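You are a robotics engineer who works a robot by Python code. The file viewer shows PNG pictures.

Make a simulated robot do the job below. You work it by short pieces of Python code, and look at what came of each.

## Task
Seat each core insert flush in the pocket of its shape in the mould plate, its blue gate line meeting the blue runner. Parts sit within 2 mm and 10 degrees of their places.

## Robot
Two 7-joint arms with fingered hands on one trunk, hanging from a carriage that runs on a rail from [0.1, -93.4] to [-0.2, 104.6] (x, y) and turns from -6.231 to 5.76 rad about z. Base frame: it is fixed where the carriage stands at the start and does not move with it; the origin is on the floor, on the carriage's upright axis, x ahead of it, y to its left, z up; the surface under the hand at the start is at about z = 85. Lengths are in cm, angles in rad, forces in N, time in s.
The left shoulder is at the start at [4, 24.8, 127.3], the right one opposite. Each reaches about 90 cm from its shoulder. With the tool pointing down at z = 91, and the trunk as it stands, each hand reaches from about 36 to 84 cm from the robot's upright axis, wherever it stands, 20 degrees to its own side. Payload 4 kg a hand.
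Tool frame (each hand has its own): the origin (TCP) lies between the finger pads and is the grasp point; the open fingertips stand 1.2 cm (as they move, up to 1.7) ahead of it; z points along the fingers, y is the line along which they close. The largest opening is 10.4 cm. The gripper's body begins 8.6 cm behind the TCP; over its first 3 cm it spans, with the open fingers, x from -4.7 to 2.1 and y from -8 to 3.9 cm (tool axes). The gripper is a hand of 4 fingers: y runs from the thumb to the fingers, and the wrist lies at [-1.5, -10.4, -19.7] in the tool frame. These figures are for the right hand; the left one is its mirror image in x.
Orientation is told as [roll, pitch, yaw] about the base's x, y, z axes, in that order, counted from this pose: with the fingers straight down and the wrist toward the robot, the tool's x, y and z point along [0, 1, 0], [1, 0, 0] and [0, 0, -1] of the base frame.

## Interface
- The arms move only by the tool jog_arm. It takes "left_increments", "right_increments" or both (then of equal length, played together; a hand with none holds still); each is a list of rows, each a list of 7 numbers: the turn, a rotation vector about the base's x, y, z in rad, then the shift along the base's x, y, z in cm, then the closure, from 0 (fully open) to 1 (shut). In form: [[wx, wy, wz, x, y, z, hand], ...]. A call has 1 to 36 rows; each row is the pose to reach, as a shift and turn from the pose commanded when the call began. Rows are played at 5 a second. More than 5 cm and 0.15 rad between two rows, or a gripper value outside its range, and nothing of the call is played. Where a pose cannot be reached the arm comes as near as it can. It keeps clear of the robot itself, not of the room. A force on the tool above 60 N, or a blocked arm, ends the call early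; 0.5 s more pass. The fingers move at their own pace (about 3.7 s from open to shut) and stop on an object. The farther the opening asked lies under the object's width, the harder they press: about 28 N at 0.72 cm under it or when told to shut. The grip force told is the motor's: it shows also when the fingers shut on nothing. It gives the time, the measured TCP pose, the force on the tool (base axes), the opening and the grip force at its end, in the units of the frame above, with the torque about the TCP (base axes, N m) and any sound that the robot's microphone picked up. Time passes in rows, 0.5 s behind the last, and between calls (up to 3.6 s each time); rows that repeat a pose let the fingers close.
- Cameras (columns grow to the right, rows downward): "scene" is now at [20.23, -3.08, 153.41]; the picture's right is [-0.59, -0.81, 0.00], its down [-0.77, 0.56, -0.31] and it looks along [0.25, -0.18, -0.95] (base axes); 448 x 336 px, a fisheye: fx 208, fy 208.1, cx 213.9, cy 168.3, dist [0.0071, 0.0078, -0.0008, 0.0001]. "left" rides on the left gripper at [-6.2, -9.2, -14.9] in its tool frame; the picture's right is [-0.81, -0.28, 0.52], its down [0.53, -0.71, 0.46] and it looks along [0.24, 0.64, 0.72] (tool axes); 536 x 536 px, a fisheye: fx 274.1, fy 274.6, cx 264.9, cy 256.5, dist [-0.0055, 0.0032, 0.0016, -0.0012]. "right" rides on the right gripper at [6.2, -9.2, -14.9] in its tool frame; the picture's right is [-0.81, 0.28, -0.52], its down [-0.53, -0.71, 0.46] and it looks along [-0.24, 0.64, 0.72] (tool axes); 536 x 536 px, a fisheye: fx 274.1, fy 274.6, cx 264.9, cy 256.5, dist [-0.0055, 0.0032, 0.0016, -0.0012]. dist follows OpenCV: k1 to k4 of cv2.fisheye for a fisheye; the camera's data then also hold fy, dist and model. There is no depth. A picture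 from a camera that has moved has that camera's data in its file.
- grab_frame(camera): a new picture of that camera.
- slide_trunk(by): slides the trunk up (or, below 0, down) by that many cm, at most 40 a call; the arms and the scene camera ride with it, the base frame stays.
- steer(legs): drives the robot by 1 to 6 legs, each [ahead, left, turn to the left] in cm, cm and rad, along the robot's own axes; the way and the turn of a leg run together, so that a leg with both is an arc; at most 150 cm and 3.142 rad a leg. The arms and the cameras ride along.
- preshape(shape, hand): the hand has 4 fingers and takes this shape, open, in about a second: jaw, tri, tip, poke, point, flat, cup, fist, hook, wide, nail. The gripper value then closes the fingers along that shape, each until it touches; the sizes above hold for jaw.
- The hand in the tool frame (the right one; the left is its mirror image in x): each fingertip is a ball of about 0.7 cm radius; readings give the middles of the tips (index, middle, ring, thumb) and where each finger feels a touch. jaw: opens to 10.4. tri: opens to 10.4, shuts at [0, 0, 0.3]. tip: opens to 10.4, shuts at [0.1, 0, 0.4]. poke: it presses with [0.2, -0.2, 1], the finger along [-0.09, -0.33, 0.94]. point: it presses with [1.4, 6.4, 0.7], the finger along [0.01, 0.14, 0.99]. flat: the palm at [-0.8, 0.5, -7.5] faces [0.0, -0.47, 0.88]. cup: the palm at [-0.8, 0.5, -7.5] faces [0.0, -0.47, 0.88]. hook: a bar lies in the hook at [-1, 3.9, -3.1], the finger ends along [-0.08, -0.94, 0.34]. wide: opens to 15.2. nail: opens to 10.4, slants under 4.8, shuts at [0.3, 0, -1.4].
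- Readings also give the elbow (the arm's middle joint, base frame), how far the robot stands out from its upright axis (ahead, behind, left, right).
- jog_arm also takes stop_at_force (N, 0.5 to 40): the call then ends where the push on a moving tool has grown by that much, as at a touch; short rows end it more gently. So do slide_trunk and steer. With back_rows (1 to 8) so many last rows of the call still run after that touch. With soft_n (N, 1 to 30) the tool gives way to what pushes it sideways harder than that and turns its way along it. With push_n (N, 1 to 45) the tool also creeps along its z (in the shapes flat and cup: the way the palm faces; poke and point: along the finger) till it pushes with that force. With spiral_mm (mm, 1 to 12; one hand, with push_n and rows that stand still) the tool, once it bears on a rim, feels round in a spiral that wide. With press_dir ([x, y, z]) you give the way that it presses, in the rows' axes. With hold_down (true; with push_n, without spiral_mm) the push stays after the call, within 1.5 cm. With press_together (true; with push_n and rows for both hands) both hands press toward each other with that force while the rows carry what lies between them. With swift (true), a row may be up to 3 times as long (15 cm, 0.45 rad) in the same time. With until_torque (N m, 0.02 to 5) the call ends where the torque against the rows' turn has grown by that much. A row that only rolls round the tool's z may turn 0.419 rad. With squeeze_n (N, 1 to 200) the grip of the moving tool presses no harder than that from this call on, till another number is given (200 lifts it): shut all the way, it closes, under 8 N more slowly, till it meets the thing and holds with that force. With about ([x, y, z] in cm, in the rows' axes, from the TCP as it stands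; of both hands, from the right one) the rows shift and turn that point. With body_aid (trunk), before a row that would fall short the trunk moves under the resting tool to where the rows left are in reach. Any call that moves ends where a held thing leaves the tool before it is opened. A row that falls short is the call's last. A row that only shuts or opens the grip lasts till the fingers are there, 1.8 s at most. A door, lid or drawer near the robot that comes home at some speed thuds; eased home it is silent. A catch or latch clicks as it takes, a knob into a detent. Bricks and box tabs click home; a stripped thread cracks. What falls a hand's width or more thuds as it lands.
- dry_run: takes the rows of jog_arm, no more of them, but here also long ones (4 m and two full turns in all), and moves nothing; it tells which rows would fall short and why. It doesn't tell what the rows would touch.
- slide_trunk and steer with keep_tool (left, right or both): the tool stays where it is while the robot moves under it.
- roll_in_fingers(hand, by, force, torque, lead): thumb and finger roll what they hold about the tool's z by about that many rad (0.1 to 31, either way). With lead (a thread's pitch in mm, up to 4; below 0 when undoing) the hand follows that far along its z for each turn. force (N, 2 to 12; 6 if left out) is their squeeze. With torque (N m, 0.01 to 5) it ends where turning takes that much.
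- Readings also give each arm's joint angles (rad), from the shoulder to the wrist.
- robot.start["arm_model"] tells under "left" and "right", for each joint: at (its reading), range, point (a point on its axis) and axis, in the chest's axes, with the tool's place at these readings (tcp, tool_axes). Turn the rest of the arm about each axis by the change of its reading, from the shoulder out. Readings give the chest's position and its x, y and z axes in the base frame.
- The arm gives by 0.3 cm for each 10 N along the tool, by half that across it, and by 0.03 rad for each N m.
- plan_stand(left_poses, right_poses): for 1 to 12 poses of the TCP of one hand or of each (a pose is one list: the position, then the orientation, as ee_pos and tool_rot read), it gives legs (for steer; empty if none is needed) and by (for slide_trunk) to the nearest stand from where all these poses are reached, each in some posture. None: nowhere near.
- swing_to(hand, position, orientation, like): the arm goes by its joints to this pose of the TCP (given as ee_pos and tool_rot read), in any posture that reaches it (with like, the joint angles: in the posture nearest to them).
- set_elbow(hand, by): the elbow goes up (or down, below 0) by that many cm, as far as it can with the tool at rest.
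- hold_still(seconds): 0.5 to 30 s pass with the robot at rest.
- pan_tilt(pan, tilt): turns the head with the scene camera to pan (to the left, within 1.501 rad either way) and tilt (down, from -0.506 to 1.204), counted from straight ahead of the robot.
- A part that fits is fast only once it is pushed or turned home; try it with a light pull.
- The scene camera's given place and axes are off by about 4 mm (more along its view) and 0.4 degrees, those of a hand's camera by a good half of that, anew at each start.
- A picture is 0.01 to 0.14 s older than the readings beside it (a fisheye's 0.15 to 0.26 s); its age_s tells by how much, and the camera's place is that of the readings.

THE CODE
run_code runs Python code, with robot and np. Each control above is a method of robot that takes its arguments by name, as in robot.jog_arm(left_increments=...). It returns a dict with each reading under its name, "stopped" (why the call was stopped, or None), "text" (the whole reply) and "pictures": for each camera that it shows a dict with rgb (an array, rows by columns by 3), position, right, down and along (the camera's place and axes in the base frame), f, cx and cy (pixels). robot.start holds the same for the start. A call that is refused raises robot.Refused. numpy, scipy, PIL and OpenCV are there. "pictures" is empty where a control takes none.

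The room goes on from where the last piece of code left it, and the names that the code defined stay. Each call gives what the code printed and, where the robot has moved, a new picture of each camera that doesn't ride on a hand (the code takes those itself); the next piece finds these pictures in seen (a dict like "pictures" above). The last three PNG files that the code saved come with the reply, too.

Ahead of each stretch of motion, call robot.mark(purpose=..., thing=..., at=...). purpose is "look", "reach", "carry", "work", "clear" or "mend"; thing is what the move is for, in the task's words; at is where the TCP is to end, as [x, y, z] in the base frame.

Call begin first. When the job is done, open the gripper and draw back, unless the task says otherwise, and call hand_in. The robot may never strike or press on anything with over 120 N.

Request:
begin()

```text
The code runs in /workdir/runs/start0.
time: 0.0
left_ee_pos: [64.08, 15.27, 117.57]
left_tool_rot: [0.0, -0.001, 0.0]
left_wrist_force: [0.3, 0.0, 0.3]
left_moment: [0.04, 0.0, 0.02]
left_grip_width: 10.39
left_grip_force: 0.0
left_shape: jaw
left_fingertips: [[-0.55, 5.85, 0.34], [1.05, 5.95, 0.42], [2.74, 5.96, 0.03], [0.0, -5.88, 0.26]]
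left_joint angles: [0.974, 0.134, -0.335, 1.609, 0.239, -1.874, 0.354]
left_elbow: [32.11, 28.2, 111.39]
right_ee_pos: [57.01, -26.08, 109.1]
right_tool_rot: [0.0, -0.001, -0.001]
right_wrist_force: [-0.3, -0.2, 0.1]
right_moment: [0.0, -0.01, 0.03]
right_grip_width: 10.38
right_grip_force: 0.1
right_shape: jaw
right_fingertips: [[0.63, 5.79, 0.25], [-1.06, 5.87, 0.35], [-2.85, 5.89, 0.02], [0.01, -5.94, 0.18]]
right_joint angles: [0.667, 0.646, -0.361, 1.963, 0.613, -1.7, 0.517]
right_elbow: [22.58, -43.54, 108.18]
trunk travel left (down, up): [-39.5, 36.8]
robot x, y, heading: [-0.04, 0.48, -0.003]
stands out: [71.8, 9.4, 34.7, 51.5]
chest position: [-0.07, -0.08, 127.32]
chest axes: [[1.0, 0.0, 0.0], [0.0, 1.0, 0.0], [0.0, 0.0, 1.0]]
head pan, tilt: [-0.628, 1.253]
at 0 s; pictures: scene
```

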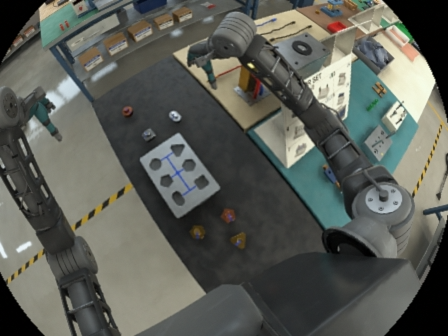

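```python
from PIL import Image
import cv2, json
print(robot.start.keys())
print(robot.start["arm_model"])
P={}
for c in ["scene","left","right"]:
    r=robot.grab_frame(camera=c)
    p=r["pictures"][c]; P[c]=p
    print(c,{k:v for k,v in p.items() if k!='rgb'})
im=Image.fromarray(P['scene']['rgb']).crop((100,85,280,265)).resize((1080,1080),Image.BICUBIC); im.save('s.png')
Image.fromarray(P['left']['rgb']).resize((1072,1072),Image.BICUBIC).save('l.png')
Image.fromarray(P['right']['rgb']).resize((1072,1072),Image.BICUBIC).save('r.png')
```

```text
dict_keys(['stopped', 'text', 'time', 'left_ee_pos', 'left_tool_rot', 'left_wrist_force', 'left_moment', 'left_grip_width', 'left_grip_force', 'left_shape', 'left_fingertips', 'left_joint angles', 'left_elbow', 'right_ee_pos', 'right_tool_rot', 'right_wrist_force', 'right_moment', 'right_grip_width', 'right_grip_force', 'right_shape', 'right_fingertips', 'right_joint angles', 'right_elbow', 'trunk travel left (down, up)', 'robot x, y, heading', 'stands out', 'chest position', 'chest axes', 'head pan, tilt', 'pictures', 'arm_model'])
{'left': {'at': [0.97337, 0.13404, -0.33598, 1.60972, 0.23859, -1.87379, 0.355], 'range': [[-1.15192, 2.96706], [-0.40143, 2.56563], [-2.56563, 2.56563], [0.03491, 2.51327], [-2.86234, 2.86234], [-2.00713, 2.00713], [-3.00197, 3.00197]], 'point': [[4.0, 17.65, 0.0], [4.0, 24.83, 0.0], [11.97, 26.13, -5.42], [32.33, 28.16, -15.76], [40.94, 24.8, -8.65], [53.73, 16.87, 9.92], [57.04, 16.87, 5.53]], 'axis': [[0.0, -1.0, 0.0], [0.5625, 0.0, 0.8268], [-0.8194, -0.1337, 0.5575], [-0.0811, -0.9356, -0.3436], [-0.5352, 0.3317, -0.7769], [-0.2776, -0.9377, -0.2091], [-0.6018, 0.0, 0.7986]], 'slides': [False, False, False, False, False, False, False], 'tcp': [64.18, 15.37, -9.8], 'tool_axes': [[0.0, 1.0, -0.0001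], [1.0, 0.0, 0.0], [0.0, -0.0001, -1.0]]}, 'right': {'at': [0.66759, 0.64507, -0.36111, 1.9635, 0.61261, -1.69943, 0.51749], 'range': [[-1.15192, 2.96706], [-0.40143, 2.56563], [-2.56563, 2.56563], [0.03491, 2.51327], [-2.86234, 2.86234], [-2.00713, 2.00713], [-3.00197, 3.00197]], 'point': [[4.0, -17.65, 0.0], [4.0, -24.83, 0.0], [8.81, -30.68, -6.11], [22.71, -43.47, -19.09], [32.01, -39.32, -13.4], [46.62, -27.59, 1.44], [49.93, -27.59, -2.95]], 'axis': [[0.0, -1.0, 0.0], [-0.7853, 0.0, -0.6191], [0.4947, -0.6013, -0.6275], [-0.0708, -0.7475, 0.6605], [0.611, 0.4909, 0.6211], [0.3955, -0.8689, 0.2978], [0.6017, 0.0002, -0.7987]], 'slides': [False, False, False, False, False, False, False], 'tcp': [57.06, -26.09, -18.28], 'tool_axes': [[-0.0005, 1.0, -0.0001], [1.0, 0.0005, -0.0001], [-0.0001, -0.0001, -1.0]]}}
scene {'position': array([ 20.23,  -3.08, 153.41]), 'right': array([-0.5882, -0.8087,  0.    ]), 'down': array([-0.7681,  0.5587, -0.313 ]), 'along': array([ 0.2531, -0.1841, -0.9498]), 'f': 208.0, 'cx': 213.9, 'cy': 168.3, 'fy': 208.1, 'dist': array([ 0.0071,  0.0078, -0.0008,  0.0001]), 'model': 'fisheye', 'age_s': 0.19}
left {'position': array([ 54.95,   9.38, 132.33]), 'right': array([-0.275 , -0.8097, -0.5185]), 'down': array([-0.7127,  0.5337, -0.4554]), 'along': array([ 0.6454,  0.2442, -0.7238]), 'f': 274.1, 'cx': 264.9, 'cy': 256.5, 'fy': 274.6, 'dist': array([-0.0055,  0.0032,  0.0016, -0.0012]), 'model': 'fisheye', 'age_s': 0.183}
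right {'position': array([ 47.78, -19.99, 123.98]), 'right': array([ 0.2755, -0.8113,  0.5157]), 'down': array([-0.7136, -0.5321, -0.4557]), 'along': array([ 0.6441, -0.2424, -0.7255]), 'f': 274.1, 'cx': 264.9, 'cy': 256.5, 'fy': 274.6, 'dist': array([-0.0055,  0.0032,  0.0016, -0.0012]), 'model': 'fisheye', 'age_s': 0.237}
at 0 s; pictures: s.png, l.png, r.png
```

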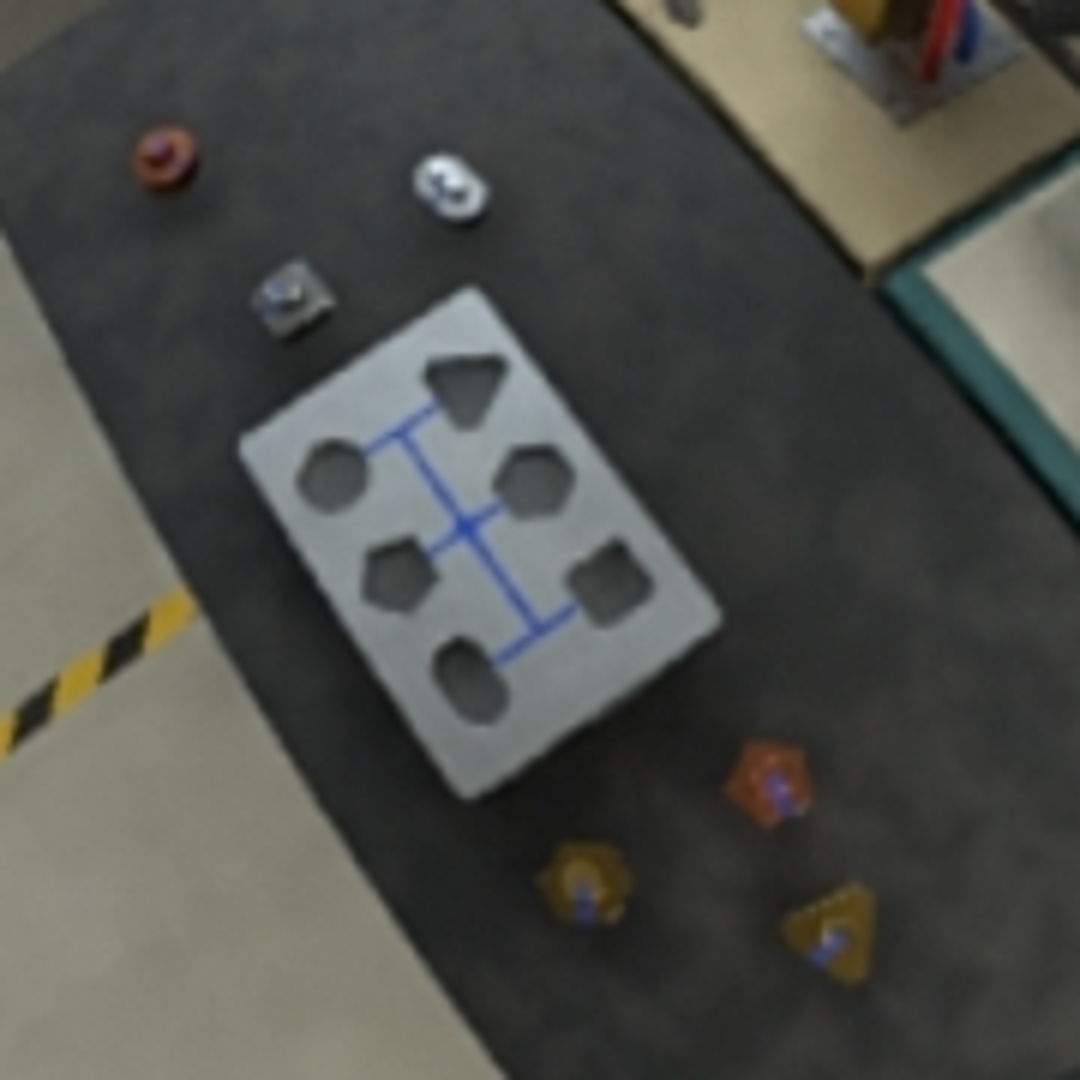

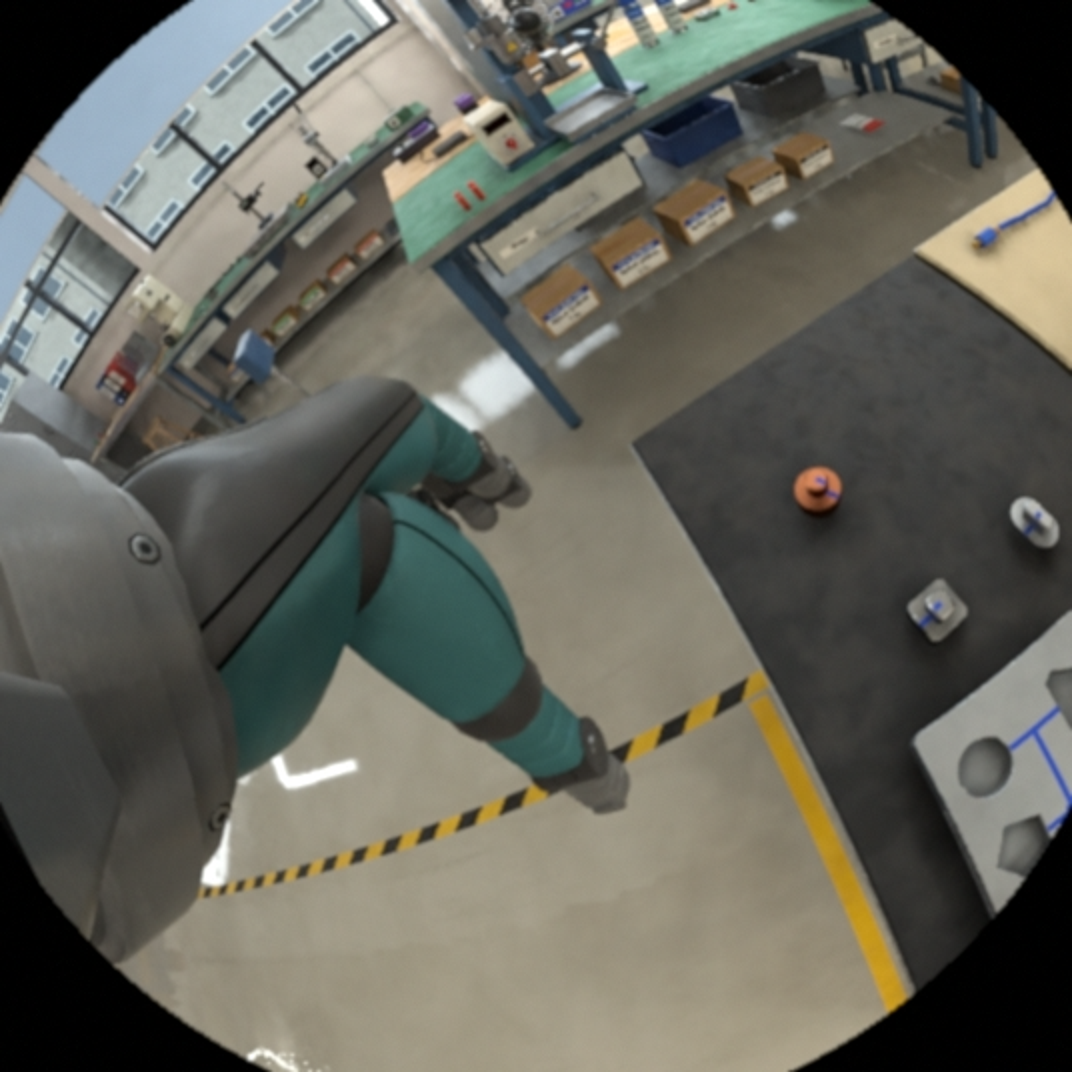

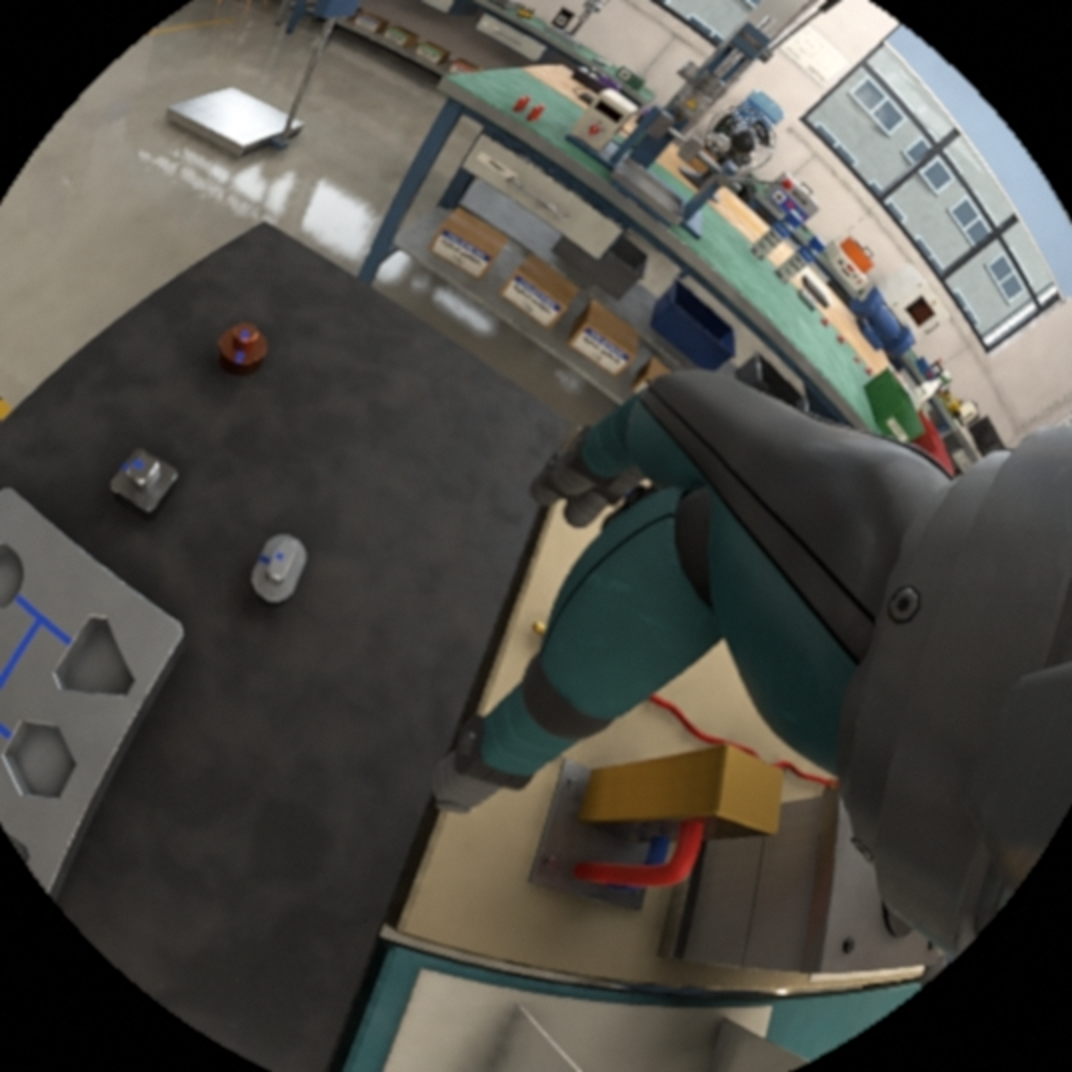

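```python
from scipy.spatial.transform import Rotation as Rot
from scipy.optimize import least_squares
from PIL import ImageDraw
def grab(c,n=8):
    ims=[];p=None
    for i in range(n):
        p=robot.grab_frame(camera=c)["pictures"][c]; ims.append(p['rgb'].astype(np.float32))
    p=dict(p); p['rgb']=np.mean(ims,0); p['sd']=np.std(ims,0).mean(); return p
def camR(p):
    R=np.array([p['right'],p['down'],p['along']],float); u,s,v=np.linalg.svd(R); return u@v
def proj(p,X):
    X=np.asarray(X,float); d=(X-p['position'])@camR(p).T
    r=np.hypot(d[...,0],d[...,1]); th=np.arctan2(r,d[...,2]); k=p['dist']
    td=th*(1+k[0]*th**2+k[1]*th**4+k[2]*th**6+k[3]*th**8); s=td/np.maximum(r,1e-9)
    return np.stack([p['f']*d[...,0]*s+p['cx'],p['fy']*d[...,1]*s+p['cy']],-1)
def ray(p,uv):
    uv=np.asarray(uv,float); x=(uv[...,0]-p['cx'])/p['f']; y=(uv[...,1]-p['cy'])/p['fy']; td=np.hypot(x,y); th=td.copy(); k=p['dist']
    for i in range(12): th=td/(1+k[0]*th**2+k[1]*th**4+k[2]*th**6+k[3]*th**8)
    s=np.sin(th)/np.maximum(td,1e-9); return np.stack([x*s,y*s,np.cos(th)],-1)@camR(p)
def onz(p,uv,z):
    d=ray(p,uv); t=(z-p['position'][2])/d[...,2]; return p['position']+d*t[...,None]
def tri(ps,uvs):
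    A=np.zeros((3,3));b=np.zeros(3)
    for p,uv in zip(ps,uvs):
        d=ray(p,uv); M=np.eye(3)-np.outer(d,d); A+=M; b+=M@p['position']
    X=np.linalg.solve(A,b); return X,[np.round(proj(p,X)-uv,2) for p,uv in zip(ps,uvs)]
def top(p,x0,x1,y0,y1,z,s=20,grid=0,gain=1):
    # picture: up=+x, left=+y
    xs=x1-(np.arange(int((x1-x0)*s))+.5)/s; ys=y1-(np.arange(int((y1-y0)*s))+.5)/s
    X,Y=np.meshgrid(xs,ys,indexing='ij'); uv=proj(p,np.stack([X,Y,np.full_like(X,z)],-1)).astype(np.float32)
    o=cv2.remap(p['rgb'].astype(np.float32),uv[...,0],uv[...,1],cv2.INTER_CUBIC)
    im=Image.fromarray(np.clip(o*gain,0,255).astype(np.uint8))
    if grid:
        d=ImageDraw.Draw(im)
        for x in np.arange(np.ceil(x0/grid)*grid,x1,grid):
            d.line([(0,(x1-x)*s),(8,(x1-x)*s)],fill='yellow'); d.text((10,(x1-x)*s-5),'%g'%x,fill='yellow')
            for y in np.arange(np.ceil(y0/grid)*grid,y1,grid): d.point([((y1-y)*s,(x1-x)*s)],fill='yellow')
        for y in np.arange(np.ceil(y0/grid)*grid,y1,grid):
            d.line([((y1-y)*s,0),((y1-y)*s,8)],fill='yellow'); d.text(((y1-y)*s-5,10),'%g'%y,fill='yellow')
    return im
P0={c:grab(c,16) for c in ['scene','left','right']}
print([P0[c]['sd'] for c in P0])
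S,L,Rr=P0['scene'],P0['left'],P0['right']
def sc(u,v): return np.array([100+u/6-.5,85+v/6-.5])
def hc(u,v): return np.array([u/2-.5,v/2-.5])
print('corner',tri([S,L,Rr],[sc(238,442),hc(914,741),hc(10,487)]))
print('T',tri([S,L,Rr],[sc(402,432),hc(1035,730),hc(41,618)]))
print('round knob',tri([S,L,Rr],[sc(160,148),hc(820,482),hc(245,335)]))
print('sq knob',tri([S,L,Rr],[sc(285,293),hc(937,606),hc(139,466)]))
print('ob knob',tri([S,L,Rr],[sc(448,182),hc(1038,517),hc(279,557)]))
top(S,10,90,-40,30,85,15,5).save('s.png')
top(L,10,90,-40,30,85,15,5).save('l.png')
top(Rr,10,90,-40,30,85,15,5).save('r.png')
```

```text
[np.float32(0.7114213), np.float32(5.1121235), np.float32(2.4686196)]
corner (array([55.38587426,  3.15546001, 89.14630082]), [array([0.28, 0.27]), array([-0.01, -0.82]), array([-0.42, -0.58])])
T (array([50.18301363, -5.111665  , 89.24625466]), [array([ 0.04, -0.24]), array([-0.11,  1.04]), array([ 0.48, -0.24])])
round knob (array([77.9810325 , -1.99965105, 88.97509673]), [array([ 0.07, -0.24]), array([-0.17,  0.35]), array([-0.17,  0.11])])
sq knob (array([62.79547125, -3.78904462, 88.7305367 ]), [array([-0.37, -0.38]), array([0.21, 1.37]), array([0.76, 0.48])])
ob knob (array([ 63.24144743, -16.04964298,  88.67574405]), [array([-0.08, -0.38]), array([-0.07,  0.98]), array([0.25, 0.23])])
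at 0 s; pictures: s.png, l.png, r.png
```

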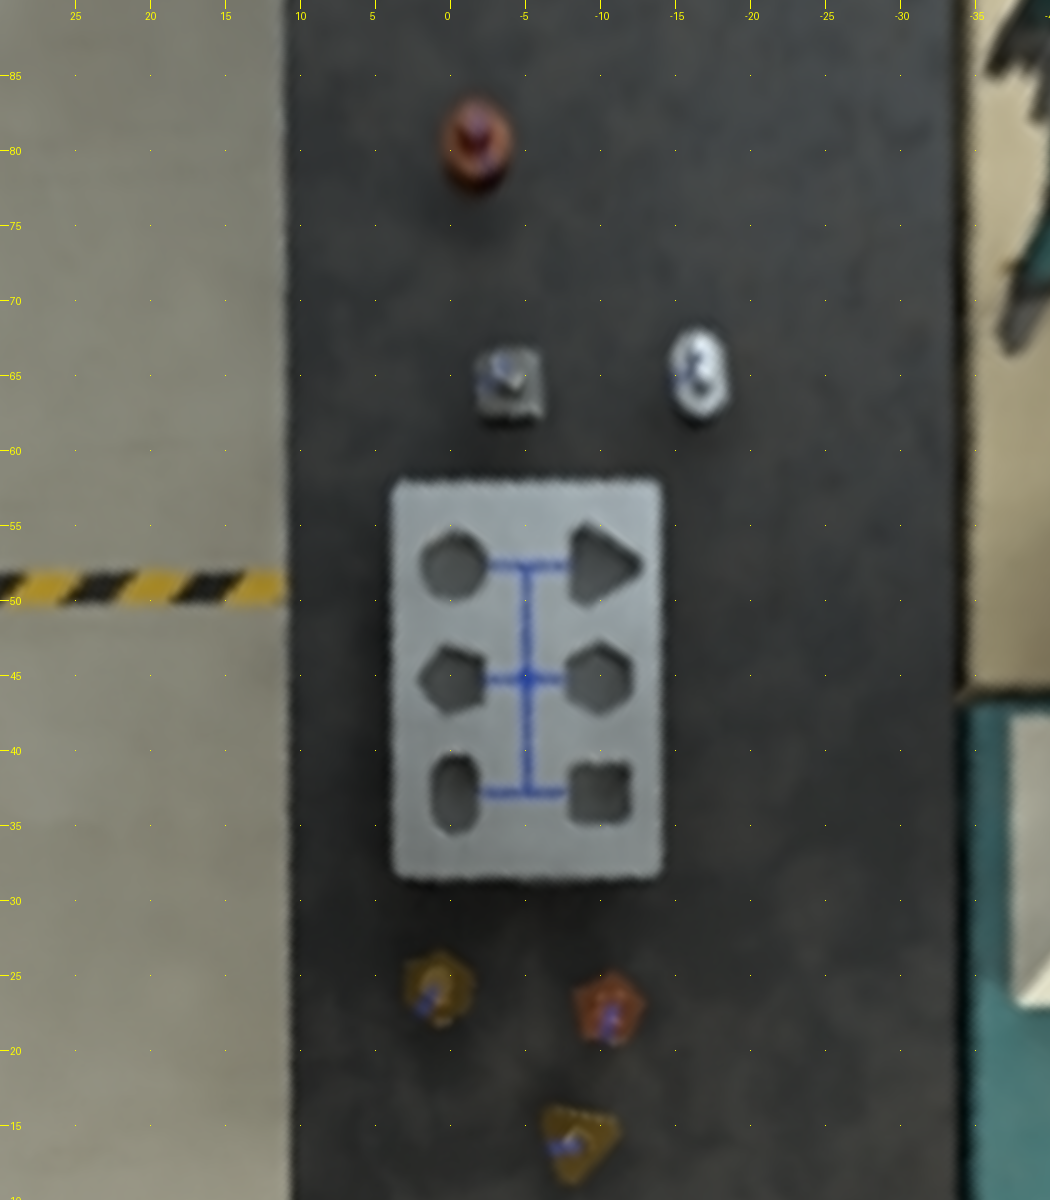

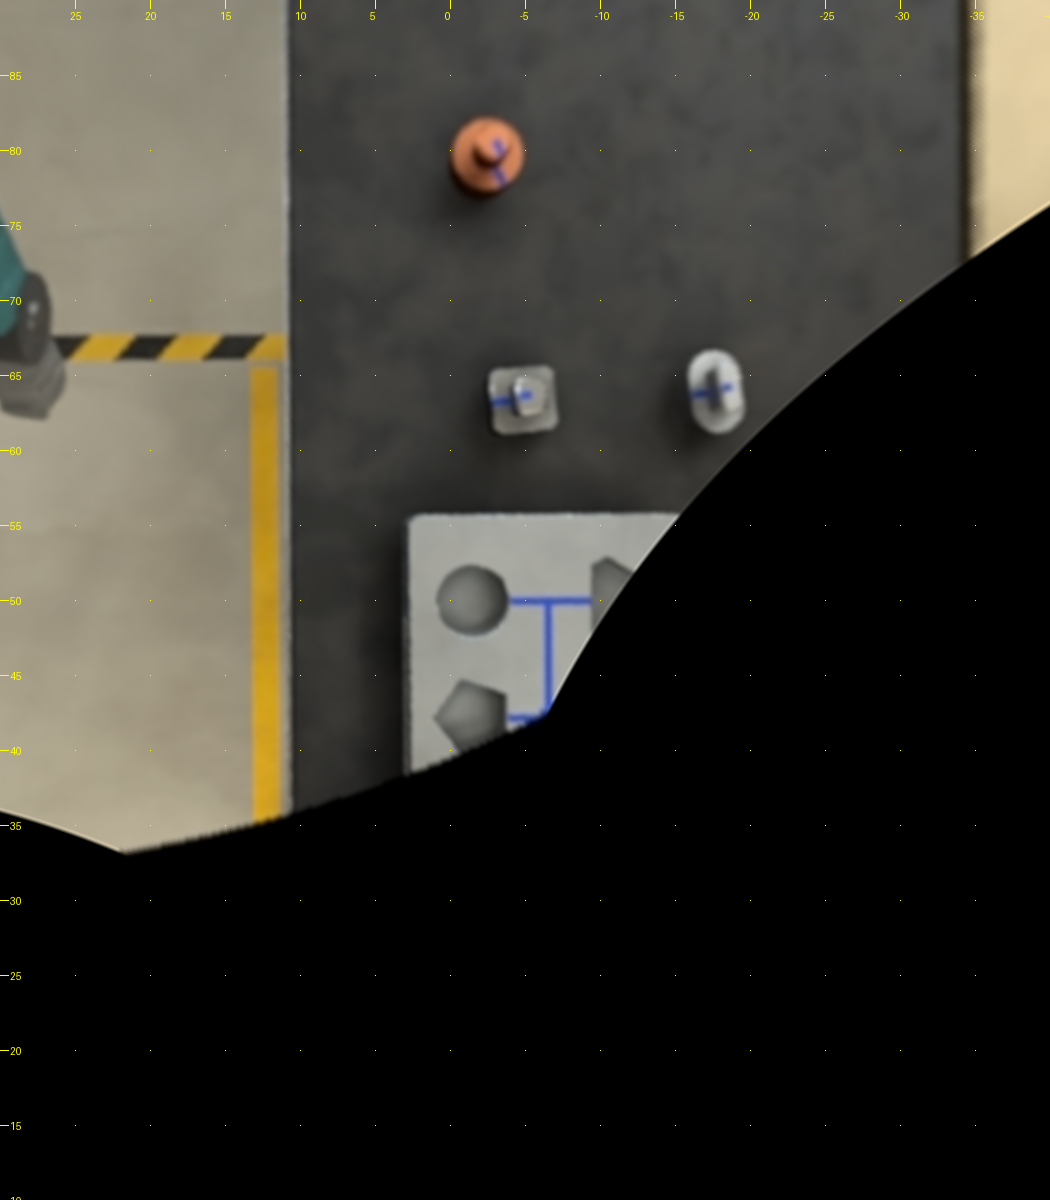

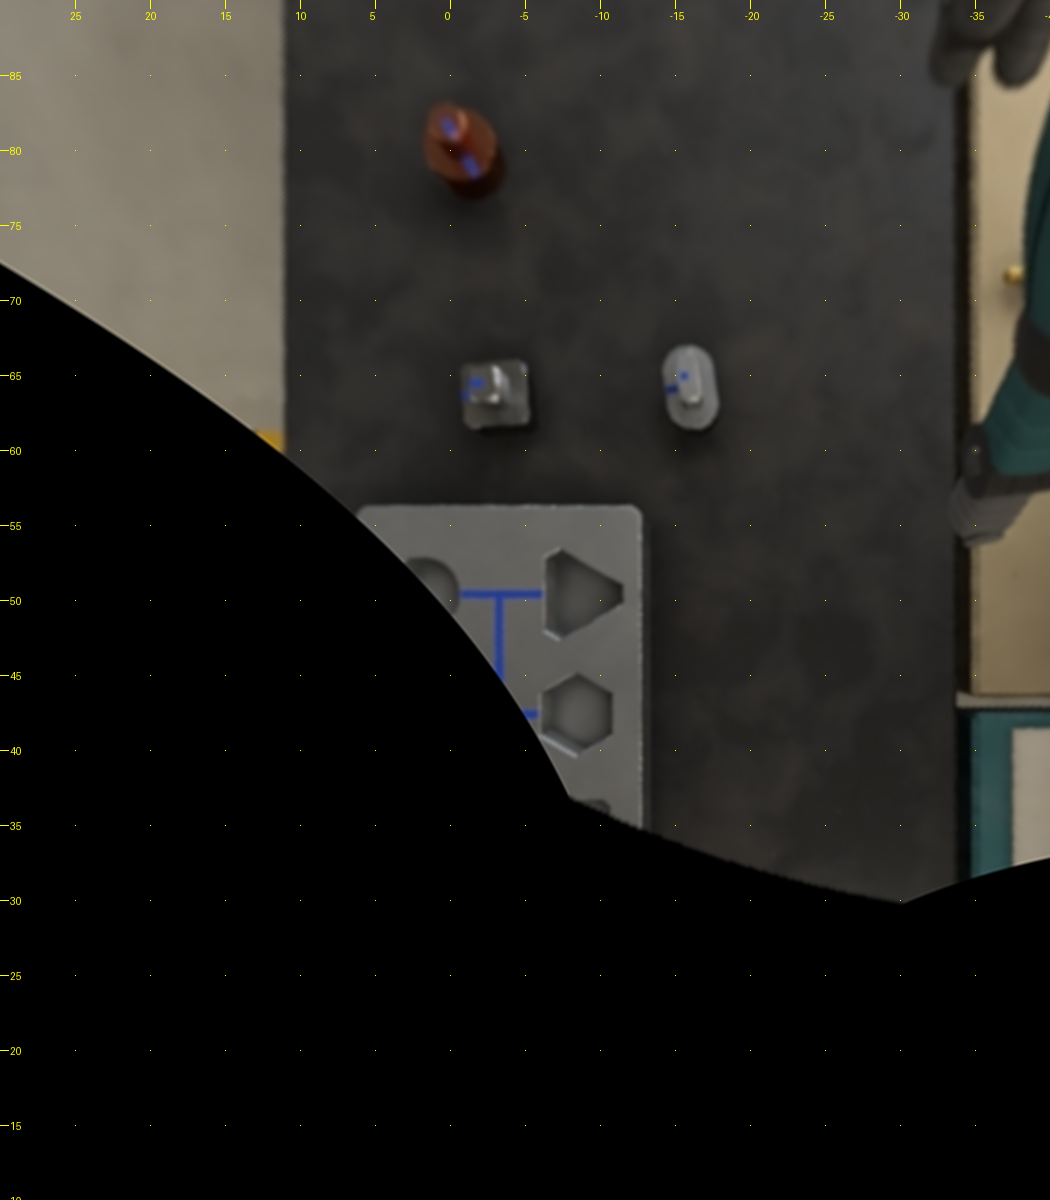

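```python
def look(p,X,half=4,n=400,up=(0,0,1),gain=1,gam=1):
    X=np.array(X,float); a=X-p['position']; D=np.linalg.norm(a); a/=D
    r=np.cross(a,up); r/=np.linalg.norm(r); d=np.cross(a,r)
    g=(np.arange(n)+.5)/n*2*half-half; U,V=np.meshgrid(g,g)
    uv=proj(p,X+U[...,None]*r+V[...,None]*d).astype(np.float32)
    o=cv2.remap(p['rgb'].astype(np.float32),uv[...,0],uv[...,1],cv2.INTER_LANCZOS4)
    return Image.fromarray((np.clip(o*gain/255,0,1)**gam*255).astype(np.uint8))
def sheet(ims,cols):
    w=max(i.width for i in ims);h=max(i.height for i in ims); o=Image.new('RGB',(w*cols,h*((len(ims)+cols-1)//cols)))
    for k,i in enumerate(ims): o.paste(i,(w*(k%cols),h*(k//cols)))
    return o
pts=[(78,-2,87),(62.7,-4,87),(63.2,-16.3,87)]
sheet([look(p,X,gam=.7) for X in pts for p in (S,L,Rr)],3).save('a.png')
ims=[top(S,x-4,x+4,y-4,y+4,87,50,1,1.8) for x,y in [(24,1),(22.5,-10.5),(14,-8.5)]]
sheet(ims,3).save('b.png')
Image.fromarray(S['rgb'].astype(np.uint8)).resize((1344,1008),Image.BICUBIC).save('c.png')
```

```text
at 0 s; pictures: a.png, b.png, c.png
```

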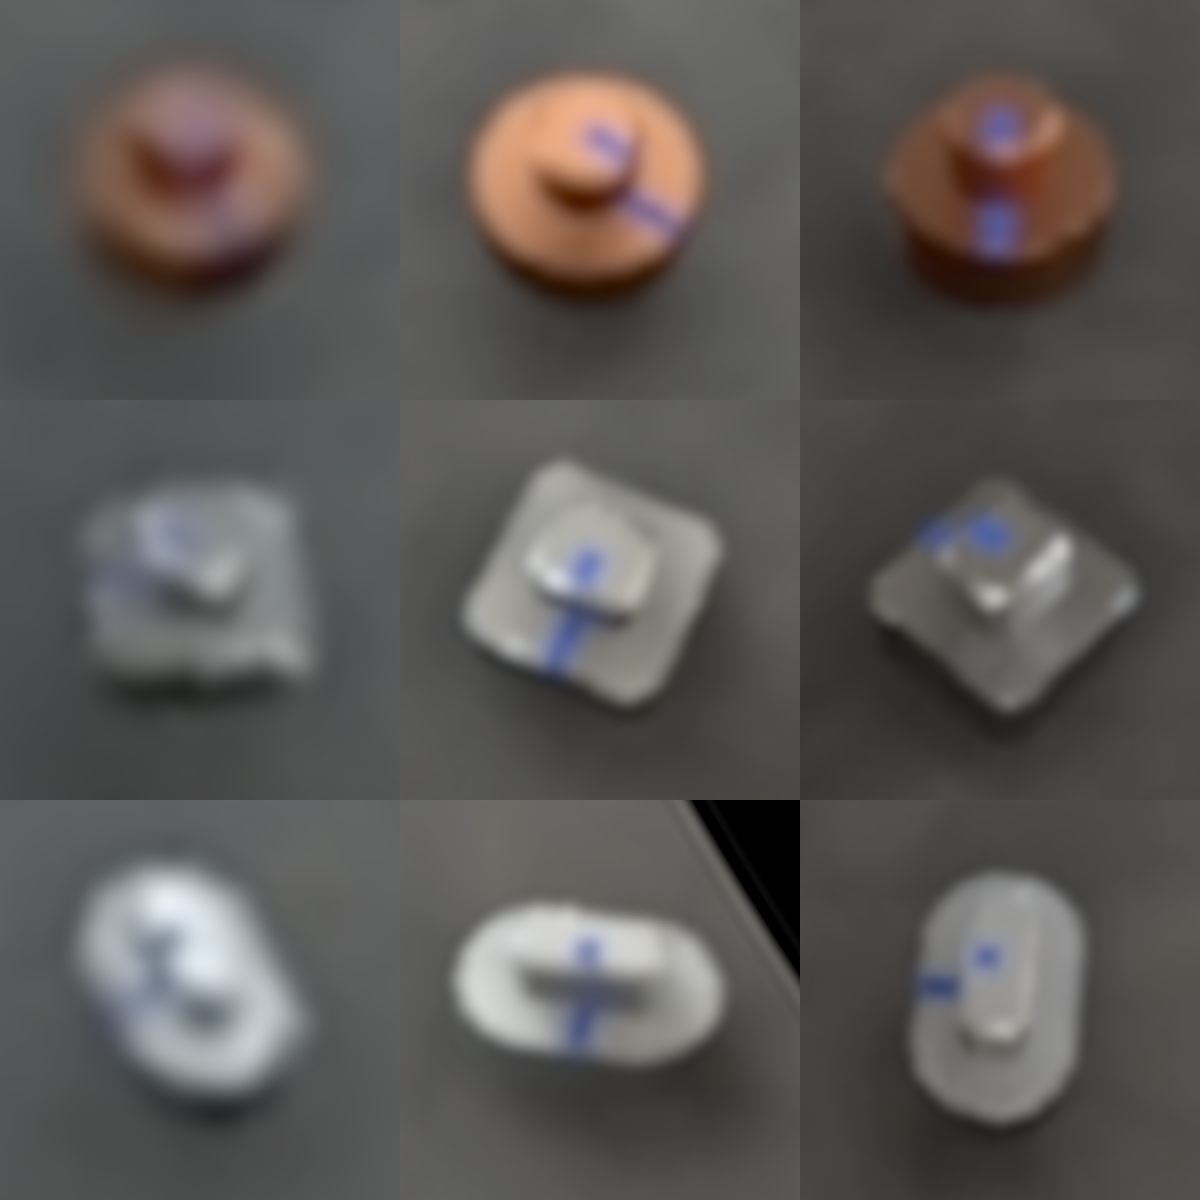

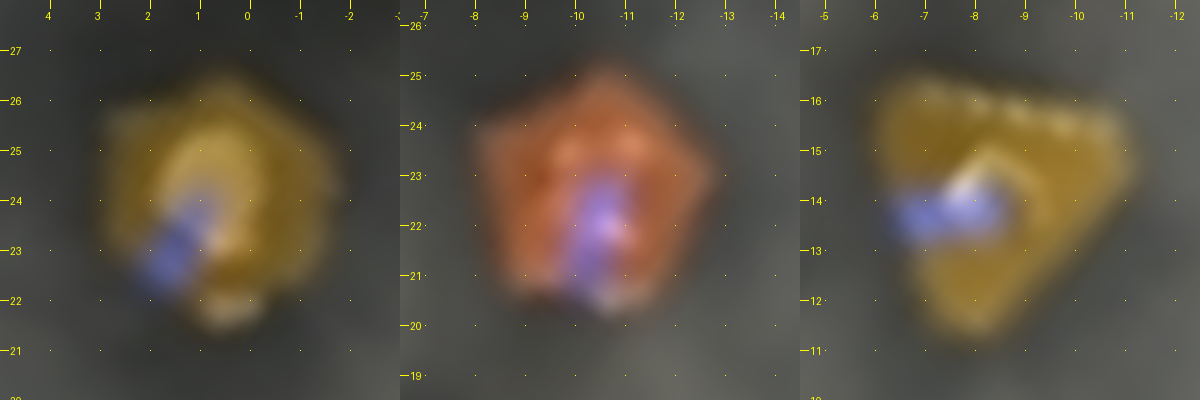

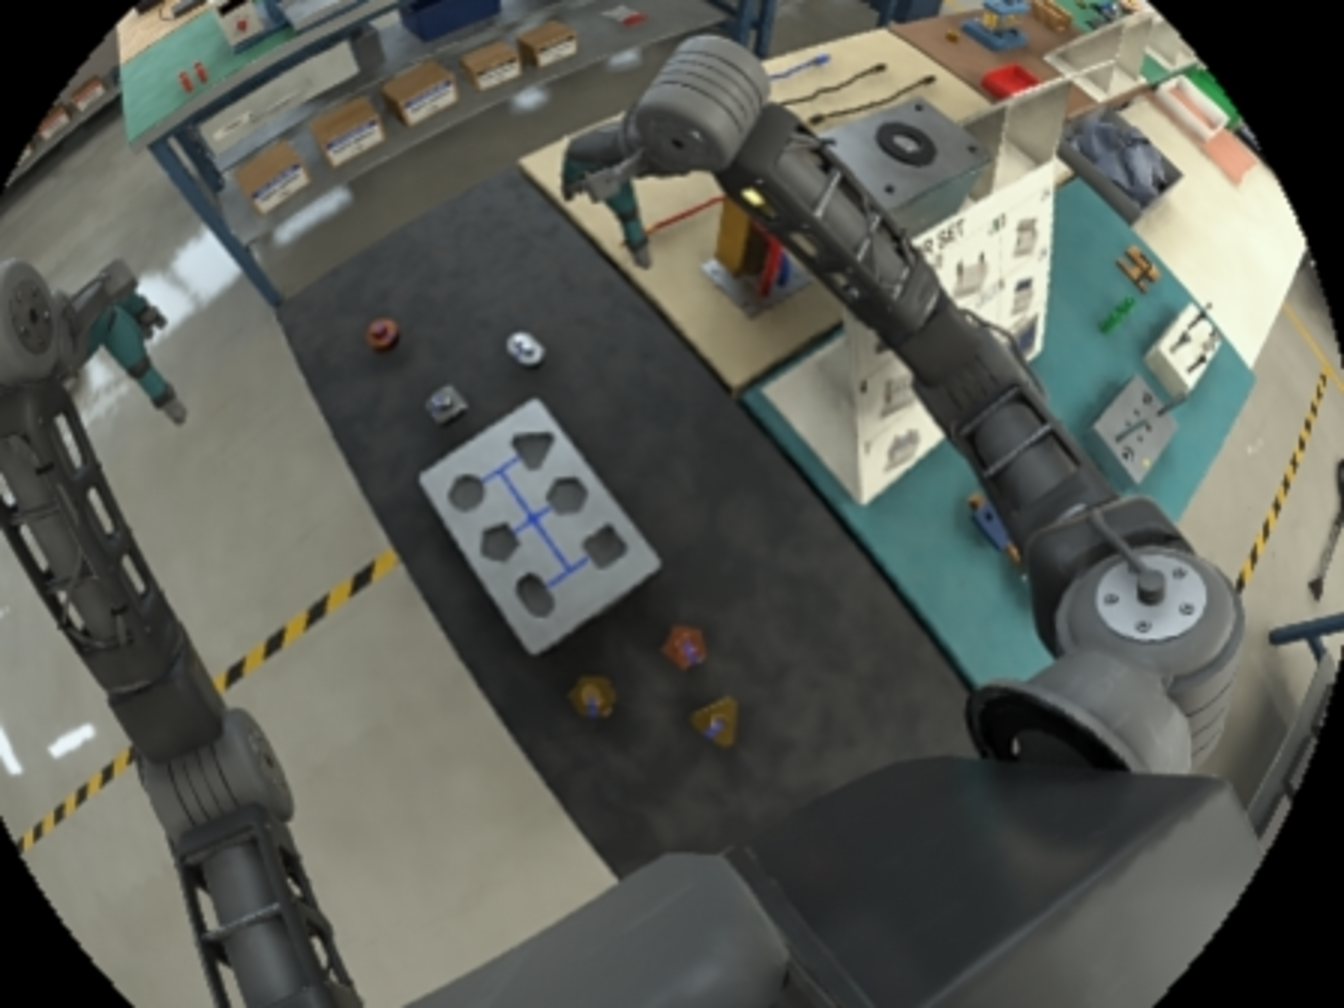

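```python
AM=robot.start['arm_model']
R0=np.array([[0,1,0],[1,0,0],[0,0,-1.]]).T
def Rz(a): return Rot.from_euler('z',a).as_matrix()
def toolR(rpy): return Rot.from_euler('xyz',rpy).as_matrix()@R0
def rv(ax,a):
    K=np.array([[0,-ax[2],ax[1]],[ax[2],0,-ax[0]],[-ax[1],ax[0],0]]); return np.eye(3)+np.sin(a)*K+(1-np.cos(a))*K@K
for h in AM:
    m=AM[h]; m['P']=np.array(m['point']); A=np.array(m['axis']); m['A']=A/np.linalg.norm(A,axis=1)[:,None]; m['rg']=np.array(m['range'])
def fk(h,q,jac=False):
    m=AM[h]; R=np.eye(3); t=np.zeros(3); ax=[];pt=[]
    for i in range(7):
        ax.append(R@m['A'][i]); pt.append(R@m['P'][i]+t)
        Ri=rv(m['A'][i],q[i]-m['at'][i]); t=t+R@(m['P'][i]-Ri@m['P'][i]); R=R@Ri
    p=R@np.array(m['tcp'])+t; Rt=R@np.array(m['tool_axes']).T
    ax=np.array(ax);pt=np.array(pt)
    if jac: return p,Rt,np.vstack([np.cross(ax,p-pt).T,ax.T]),pt
    return p,Rt
def ik(h,pos,yaw,q0,chest=(0,0,127.3),head=0,mar=.08,it=40):
    Rc=Rz(head); p=Rc.T@(np.array(pos)-chest); Rt=Rc.T@Rz(yaw)@R0; q=np.array(q0,float); rg=AM[h]['rg']
    W=np.array([1,1,1,30,30,30.])
    for k in range(it):
        a,b,J,pt=fk(h,q,True); e=np.r_[p-a,Rot.from_matrix(Rt@b.T).as_rotvec()]*W; J=J*W[:,None]
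        Ji=J.T@np.linalg.inv(J@J.T+1*np.eye(6))
        g=np.maximum(0,rg[:,0]+.4-q)-np.maximum(0,q-rg[:,1]+.4)
        dq=Ji@e+(np.eye(7)-Ji@J)@g*(.5 if k<it-6 else 0)
        dq*=min(1,.3/np.abs(dq).max()+1e-12) if np.abs(dq).max()>0 else 1
        q=np.clip(q+dq,rg[:,0]+mar,rg[:,1]-mar)
    return q,np.linalg.norm(e),Rc@pt[3]+chest
def yawrange(h,pos,chest=(0,0,127.3),head=0):
    y0=head+(0.3 if h=='right' else -0.3)
    q0,e,_=ik(h,pos,y0,AM[h]['at'],np.array(chest),head); ok=[]
    for sg in(1,-1):
        q=q0
        for d in range(0,200,10):
            y=np.radians(round(np.degrees(y0)/10)*10+sg*d); q,e,el=ik(h,pos,y,q,np.array(chest),head,it=20)
            if e<.15: ok.append(round(np.degrees(y)))
    ok=sorted(set(ok)); return (ok[0],ok[-1],len(ok)) if ok else None
INS={'round':(78,-2),'square':(62.8,-3.9),'oblong':(63.2,-16.2),'hex':(24,.7),'pent':(22.7,-10.3),'tri':(14.2,-8.2)}
POC={'round':(50.2,-.5),'square':(36,-9.6),'oblong':(36,-.5),'hex':(43,-9.6),'pent':(43,-.5),'tri':(50.2,-9.6)}
for ch,hd in [((0,0,127.3),0),((0,40,127.3),-1.0)]:
  print(ch,hd)
  for h in('left','right'):
    for n in INS: print(h,n,yawrange(h,(*INS[n],88),ch,hd),yawrange(h,(*POC[n],91),ch,hd))
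```

```text
(0, 0, 127.3) 0
left round None (-210, 40, 26)
left square (-100, 50, 16) (-210, 30, 25)
left oblong (-70, 0, 8) (-210, 50, 27)
left hex (-210, 60, 24) (-210, 30, 25)
left pent (-210, 30, 25) (-210, 50, 27)
left tri (-210, 50, 27) (-160, 70, 21)
right round None (-50, 210, 27)
right square (-80, 110, 20) (-60, 210, 28)
right oblong (-110, 110, 23) (-50, 210, 27)
right hex (-60, 210, 28) (-60, 210, 28)
right pent (-80, 210, 17) (-50, 210, 27)
right tri (-90, 210, 14) (-60, 210, 28)
(0, 40, 127.3) -1.0
left round None (-190, 30, 23)
left square (-120, 30, 16) (-180, 40, 21)
left oblong None (-260, 0, 27)
left hex (-260, -10, 26) (-160, 30, 20)
left pent (-190, 10, 21) (-250, 10, 27)
left tri (-200, -10, 20) (-140, 30, 18)
right round None (-40, 10, 6)
right square None (-120, 50, 18)
right oblong None (-130, 90, 23)
right hex (-110, 150, 27) (-90, 20, 12)
right pent (-120, 140, 27) (-90, 50, 15)
right tri (-130, 150, 29) None
at 0 s; pictures: none, as the robot has not moved
```

```python
def dry(seq,stand,h='right',cur=((57.01,-26.08,109.1),0.),now=(0,0,0)):
    # seq: (x,y,z,yaw deg) in base; stand=(y,heading,dz) emulated from stand 'now'
    rows=[];py=cur[1];pp=np.array(cur[0])
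    for x,y,z,yw in seq:
        p=Rz(now[1])@Rz(-stand[1])@(np.array([x,y-stand[0],z-stand[2]]))+[0,now[0],now[2]]; a=np.radians(yw)-stand[1]+now[1]
        n=max(1,int(np.ceil(abs(a-py)/1.2)))
        for k in range(1,n+1):
            rows.append([0,0,py+(a-py)*k/n-cur[1],*(pp+(p-pp)*k/n-np.array(cur[0])),.6])
        py=a;pp=p
    try: return robot.dry_run(**{h+'_increments':[[float(v) for v in r] for r in rows]})['text']
    except robot.Refused as e: return 'REF '+str(e)
sq=[(62.8,-3.9,88,5),(62.8,-3.9,95,5),(36,-9.6,95,0),(36,-9.6,90,0)]
ro=[(78,-2,95,-10),(78,-2,88,-10),(78,-2,95,-10),(50.2,-.5,95,50),(50.2,-.5,90,50)]
ob=[(63.2,-16.2,95,-83),(63.2,-16.2,88,-83),(63.2,-16.2,96,-83),(36,-.5,96,90),(36,-.5,90,90)]
for st in [(15,.25,0),(22,.25,0),(22,.4,0),(30,.35,0)]:
    print(st)
    for s in (sq,ro,ob): print('  ',dry(s,st))
print(robot.plan_stand(right_poses=[[*p[:3],0,0,float(np.radians(p[3]))] for p in [sq[0],sq[3],ro[1],ro[4],ob[1],ob[4]]])['text'])
```

```text
(15, 0.25, 0)
   right hand would fall short: row 3, 4 (row 3: joint 4 at its end (1 is at the shoulder); short by 8.2 cm and 0.035 rad; the last pose is in reach with the trunk moved by 5.0 cm; with body_aid the robot looks for a place from which the rows are in reach)
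right fingertips at the last pose, as now bent (base frame): [[34.6, -33.6, 89.6], [34.3, -35.3, 89.5], [33.9, -36.9, 89.9], [23.1, -31.3, 89.7]]
   every row is in reach
right fingertips at the last pose, as now bent (base frame): [[49.2, -23.6, 89.6], [50.3, -24.9, 89.5], [51.3, -26.3, 89.9], [40.1, -30.9, 89.7]]
   every row is in reach
right fingertips at the last pose, as now bent (base frame): [[31.9, -18.2, 89.6], [33.6, -18.5, 89.5], [35.3, -18.9, 89.9], [29.6, -29.6, 89.7]]
(22, 0.25, 0)
   right hand would fall short: row 3, 4 (row 3: joint 4 at its end (1 is at the shoulder); short by 6.7 cm and 0.017 rad; the last pose is in reach with the trunk moved by 5.0 cm; with body_aid the robot looks for a place from which the rows are in reach)
right fingertips at the last pose, as now bent (base frame): [[32.9, -40.4, 89.6], [32.6, -42.0, 89.5], [32.1, -43.7, 89.9], [21.4, -38.1, 89.7]]
   every row is in reach
right fingertips at the last pose, as now bent (base frame): [[47.5, -30.4, 89.6], [48.6, -31.7, 89.5], [49.5, -33.1, 89.9], [38.3, -37.7, 89.7]]
   every row is in reach
right fingertips at the last pose, as now bent (base frame): [[30.2, -24.9, 89.6], [31.9, -25.3, 89.5], [33.5, -25.7, 89.9], [27.9, -36.4, 89.7]]
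(22, 0.4, 0)
   right hand would fall short: row 3, 4 (row 3: joint 4 at its end (1 is at the shoulder); short by 9.5 cm and 0.035 rad; the last pose is in reach with the trunk moved by 5.0 cm; with body_aid the robot looks for a place from which the rows are in reach)
right fingertips at the last pose, as now bent (base frame): [[26.5, -44.8, 89.6], [25.9, -46.4, 89.5], [25.2, -48.0, 89.9], [15.5, -40.8, 89.7]]
   every row is in reach
right fingertips at the last pose, as now bent (base frame): [[42.4, -37.1, 89.6], [43.3, -38.6, 89.5], [44.1, -40.1, 89.9], [32.3, -43.0, 89.7]]
   every row is in reach
right fingertips at the last pose, as now bent (base frame): [[26.2, -29.2, 89.6], [27.8, -29.7, 89.5], [29.3, -30.4, 89.9], [22.2, -40.2, 89.7]]
(30, 0.35, 0)
   right hand would fall short: row 3 (row 3: joint 4 at its end (1 is at the shoulder); short by 1.3 cm and 0.0 rad; another posture of the arm reaches the last pose; with body_aid the robot looks for a place from which the rows are in reach)
right fingertips at the last pose, as now bent (base frame): [[25.9, -51.0, 89.6], [25.5, -52.6, 89.5], [24.9, -54.2, 89.9], [14.7, -47.5, 89.7]]
   every row is in reach
right fingertips at the last pose, as now bent (base frame): [[41.5, -42.4, 89.6], [42.4, -43.9, 89.5], [43.3, -45.3, 89.9], [31.6, -48.8, 89.7]]
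   every row is in reach
right fingertips at the last pose, as now bent (base frame): [[24.8, -35.4, 89.6], [26.5, -35.8, 89.5], [28.1, -36.4, 89.9], [21.4, -46.6, 89.7]]
legs: [[0.0, 0.0, 1.047]]
by: 10.0
at 0 s; pictures: scene
```

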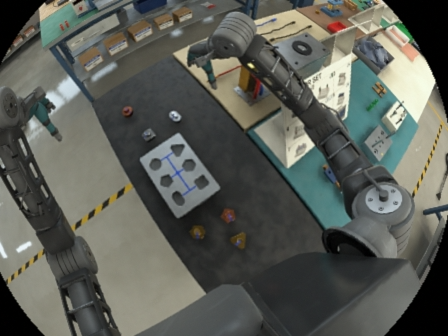

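```python
ro=[(78,-2,95,0),(78,-2,88,0),(78,-2,95,0),(50.2,-.5,95,60),(50.2,-.5,90,60)]
sq=[(50.2,-.5,95,60),(62.8,-3.9,95,95),(62.8,-3.9,88,95),(62.8,-3.9,96,95),(36,-9.6,96,90),(36,-9.6,90,90)]
st=(24,.28,0)
T=[dry(s,st) for s in (ro+sq,ob)]
print(T)
LOG=[]
def rd(r,h='right'):
    global last
    last=r; LOG.append({k:v for k,v in r.items() if k!='pictures'})
    print('\n'.join(l for l in r['text'].split('\n') if not l.startswith(('left_' if h=='right' else 'right_','stands','head','chest axes','trunk travel'))))
if all('every row' in t for t in T):
    robot.mark(purpose='reach',thing='round core insert',at=[78,-2,88.2])
    rd(robot.steer(legs=[[24*np.sin(.14),24*np.cos(.14),.28]]))
    rd(robot.preshape(shape='tri',hand='right'))
    P1={c:grab(c,12) for c in ['scene','left','right']}
    Image.fromarray(P1['right']['rgb'].astype(np.uint8)).resize((1072,1072),Image.BICUBIC).save('r.png')
```

```text
['every row is in reach\nright fingertips at the last pose, as now bent (base frame): [[26.4, -36.5, 89.6], [28.0, -36.9, 89.5], [29.7, -37.3, 89.9], [23.7, -47.9, 89.7]]', 'every row is in reach\nright fingertips at the last pose, as now bent (base frame): [[28.9, -27.8, 89.6], [30.6, -28.1, 89.5], [32.2, -28.6, 89.9], [26.3, -39.2, 89.7]]']
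time: 2.1
right_ee_pos: [61.97, 14.73, 109.01]
right_tool_rot: [0.001, 0.0, 0.279]
right_wrist_force: [0.1, -0.3, 0.2]
right_moment: [-0.04, -0.04, 0.0]
right_grip_width: 10.38
right_grip_force: 0.1
right_shape: jaw
right_fingertips: [[0.63, 5.79, 0.25], [-1.06, 5.87, 0.35], [-2.85, 5.89, 0.02], [0.01, -5.94, 0.18]]
right_joint angles: [0.668, 0.646, -0.361, 1.963, 0.613, -1.7, 0.517]
right_elbow: [33.93, -11.59, 108.26]
robot x, y, heading: [0.3, 23.93, 0.274]
chest position: [0.08, 23.86, 127.28]
time: 3.0
right_ee_pos: [61.96, 14.74, 109.0]
right_tool_rot: [0.001, 0.0, 0.279]
right_wrist_force: [0.6, -0.1, 0.8]
right_moment: [0.02, 0.01, 0.02]
right_grip_width: 10.22
right_grip_force: 0.0
right_shape: tri
right_fingertips: [[0.89, 5.69, 0.28], [-0.93, 5.87, 0.38], [-2.44, -0.81, -5.12], [0.01, -5.94, 0.18]]
right_joint angles: [0.667, 0.646, -0.361, 1.963, 0.613, -1.7, 0.518]
right_elbow: [33.93, -11.59, 108.26]
robot x, y, heading: [-0.09, 24.06, 0.281]
chest position: [0.07, 23.87, 127.28]
at 3 s; pictures: scene, r.png
```

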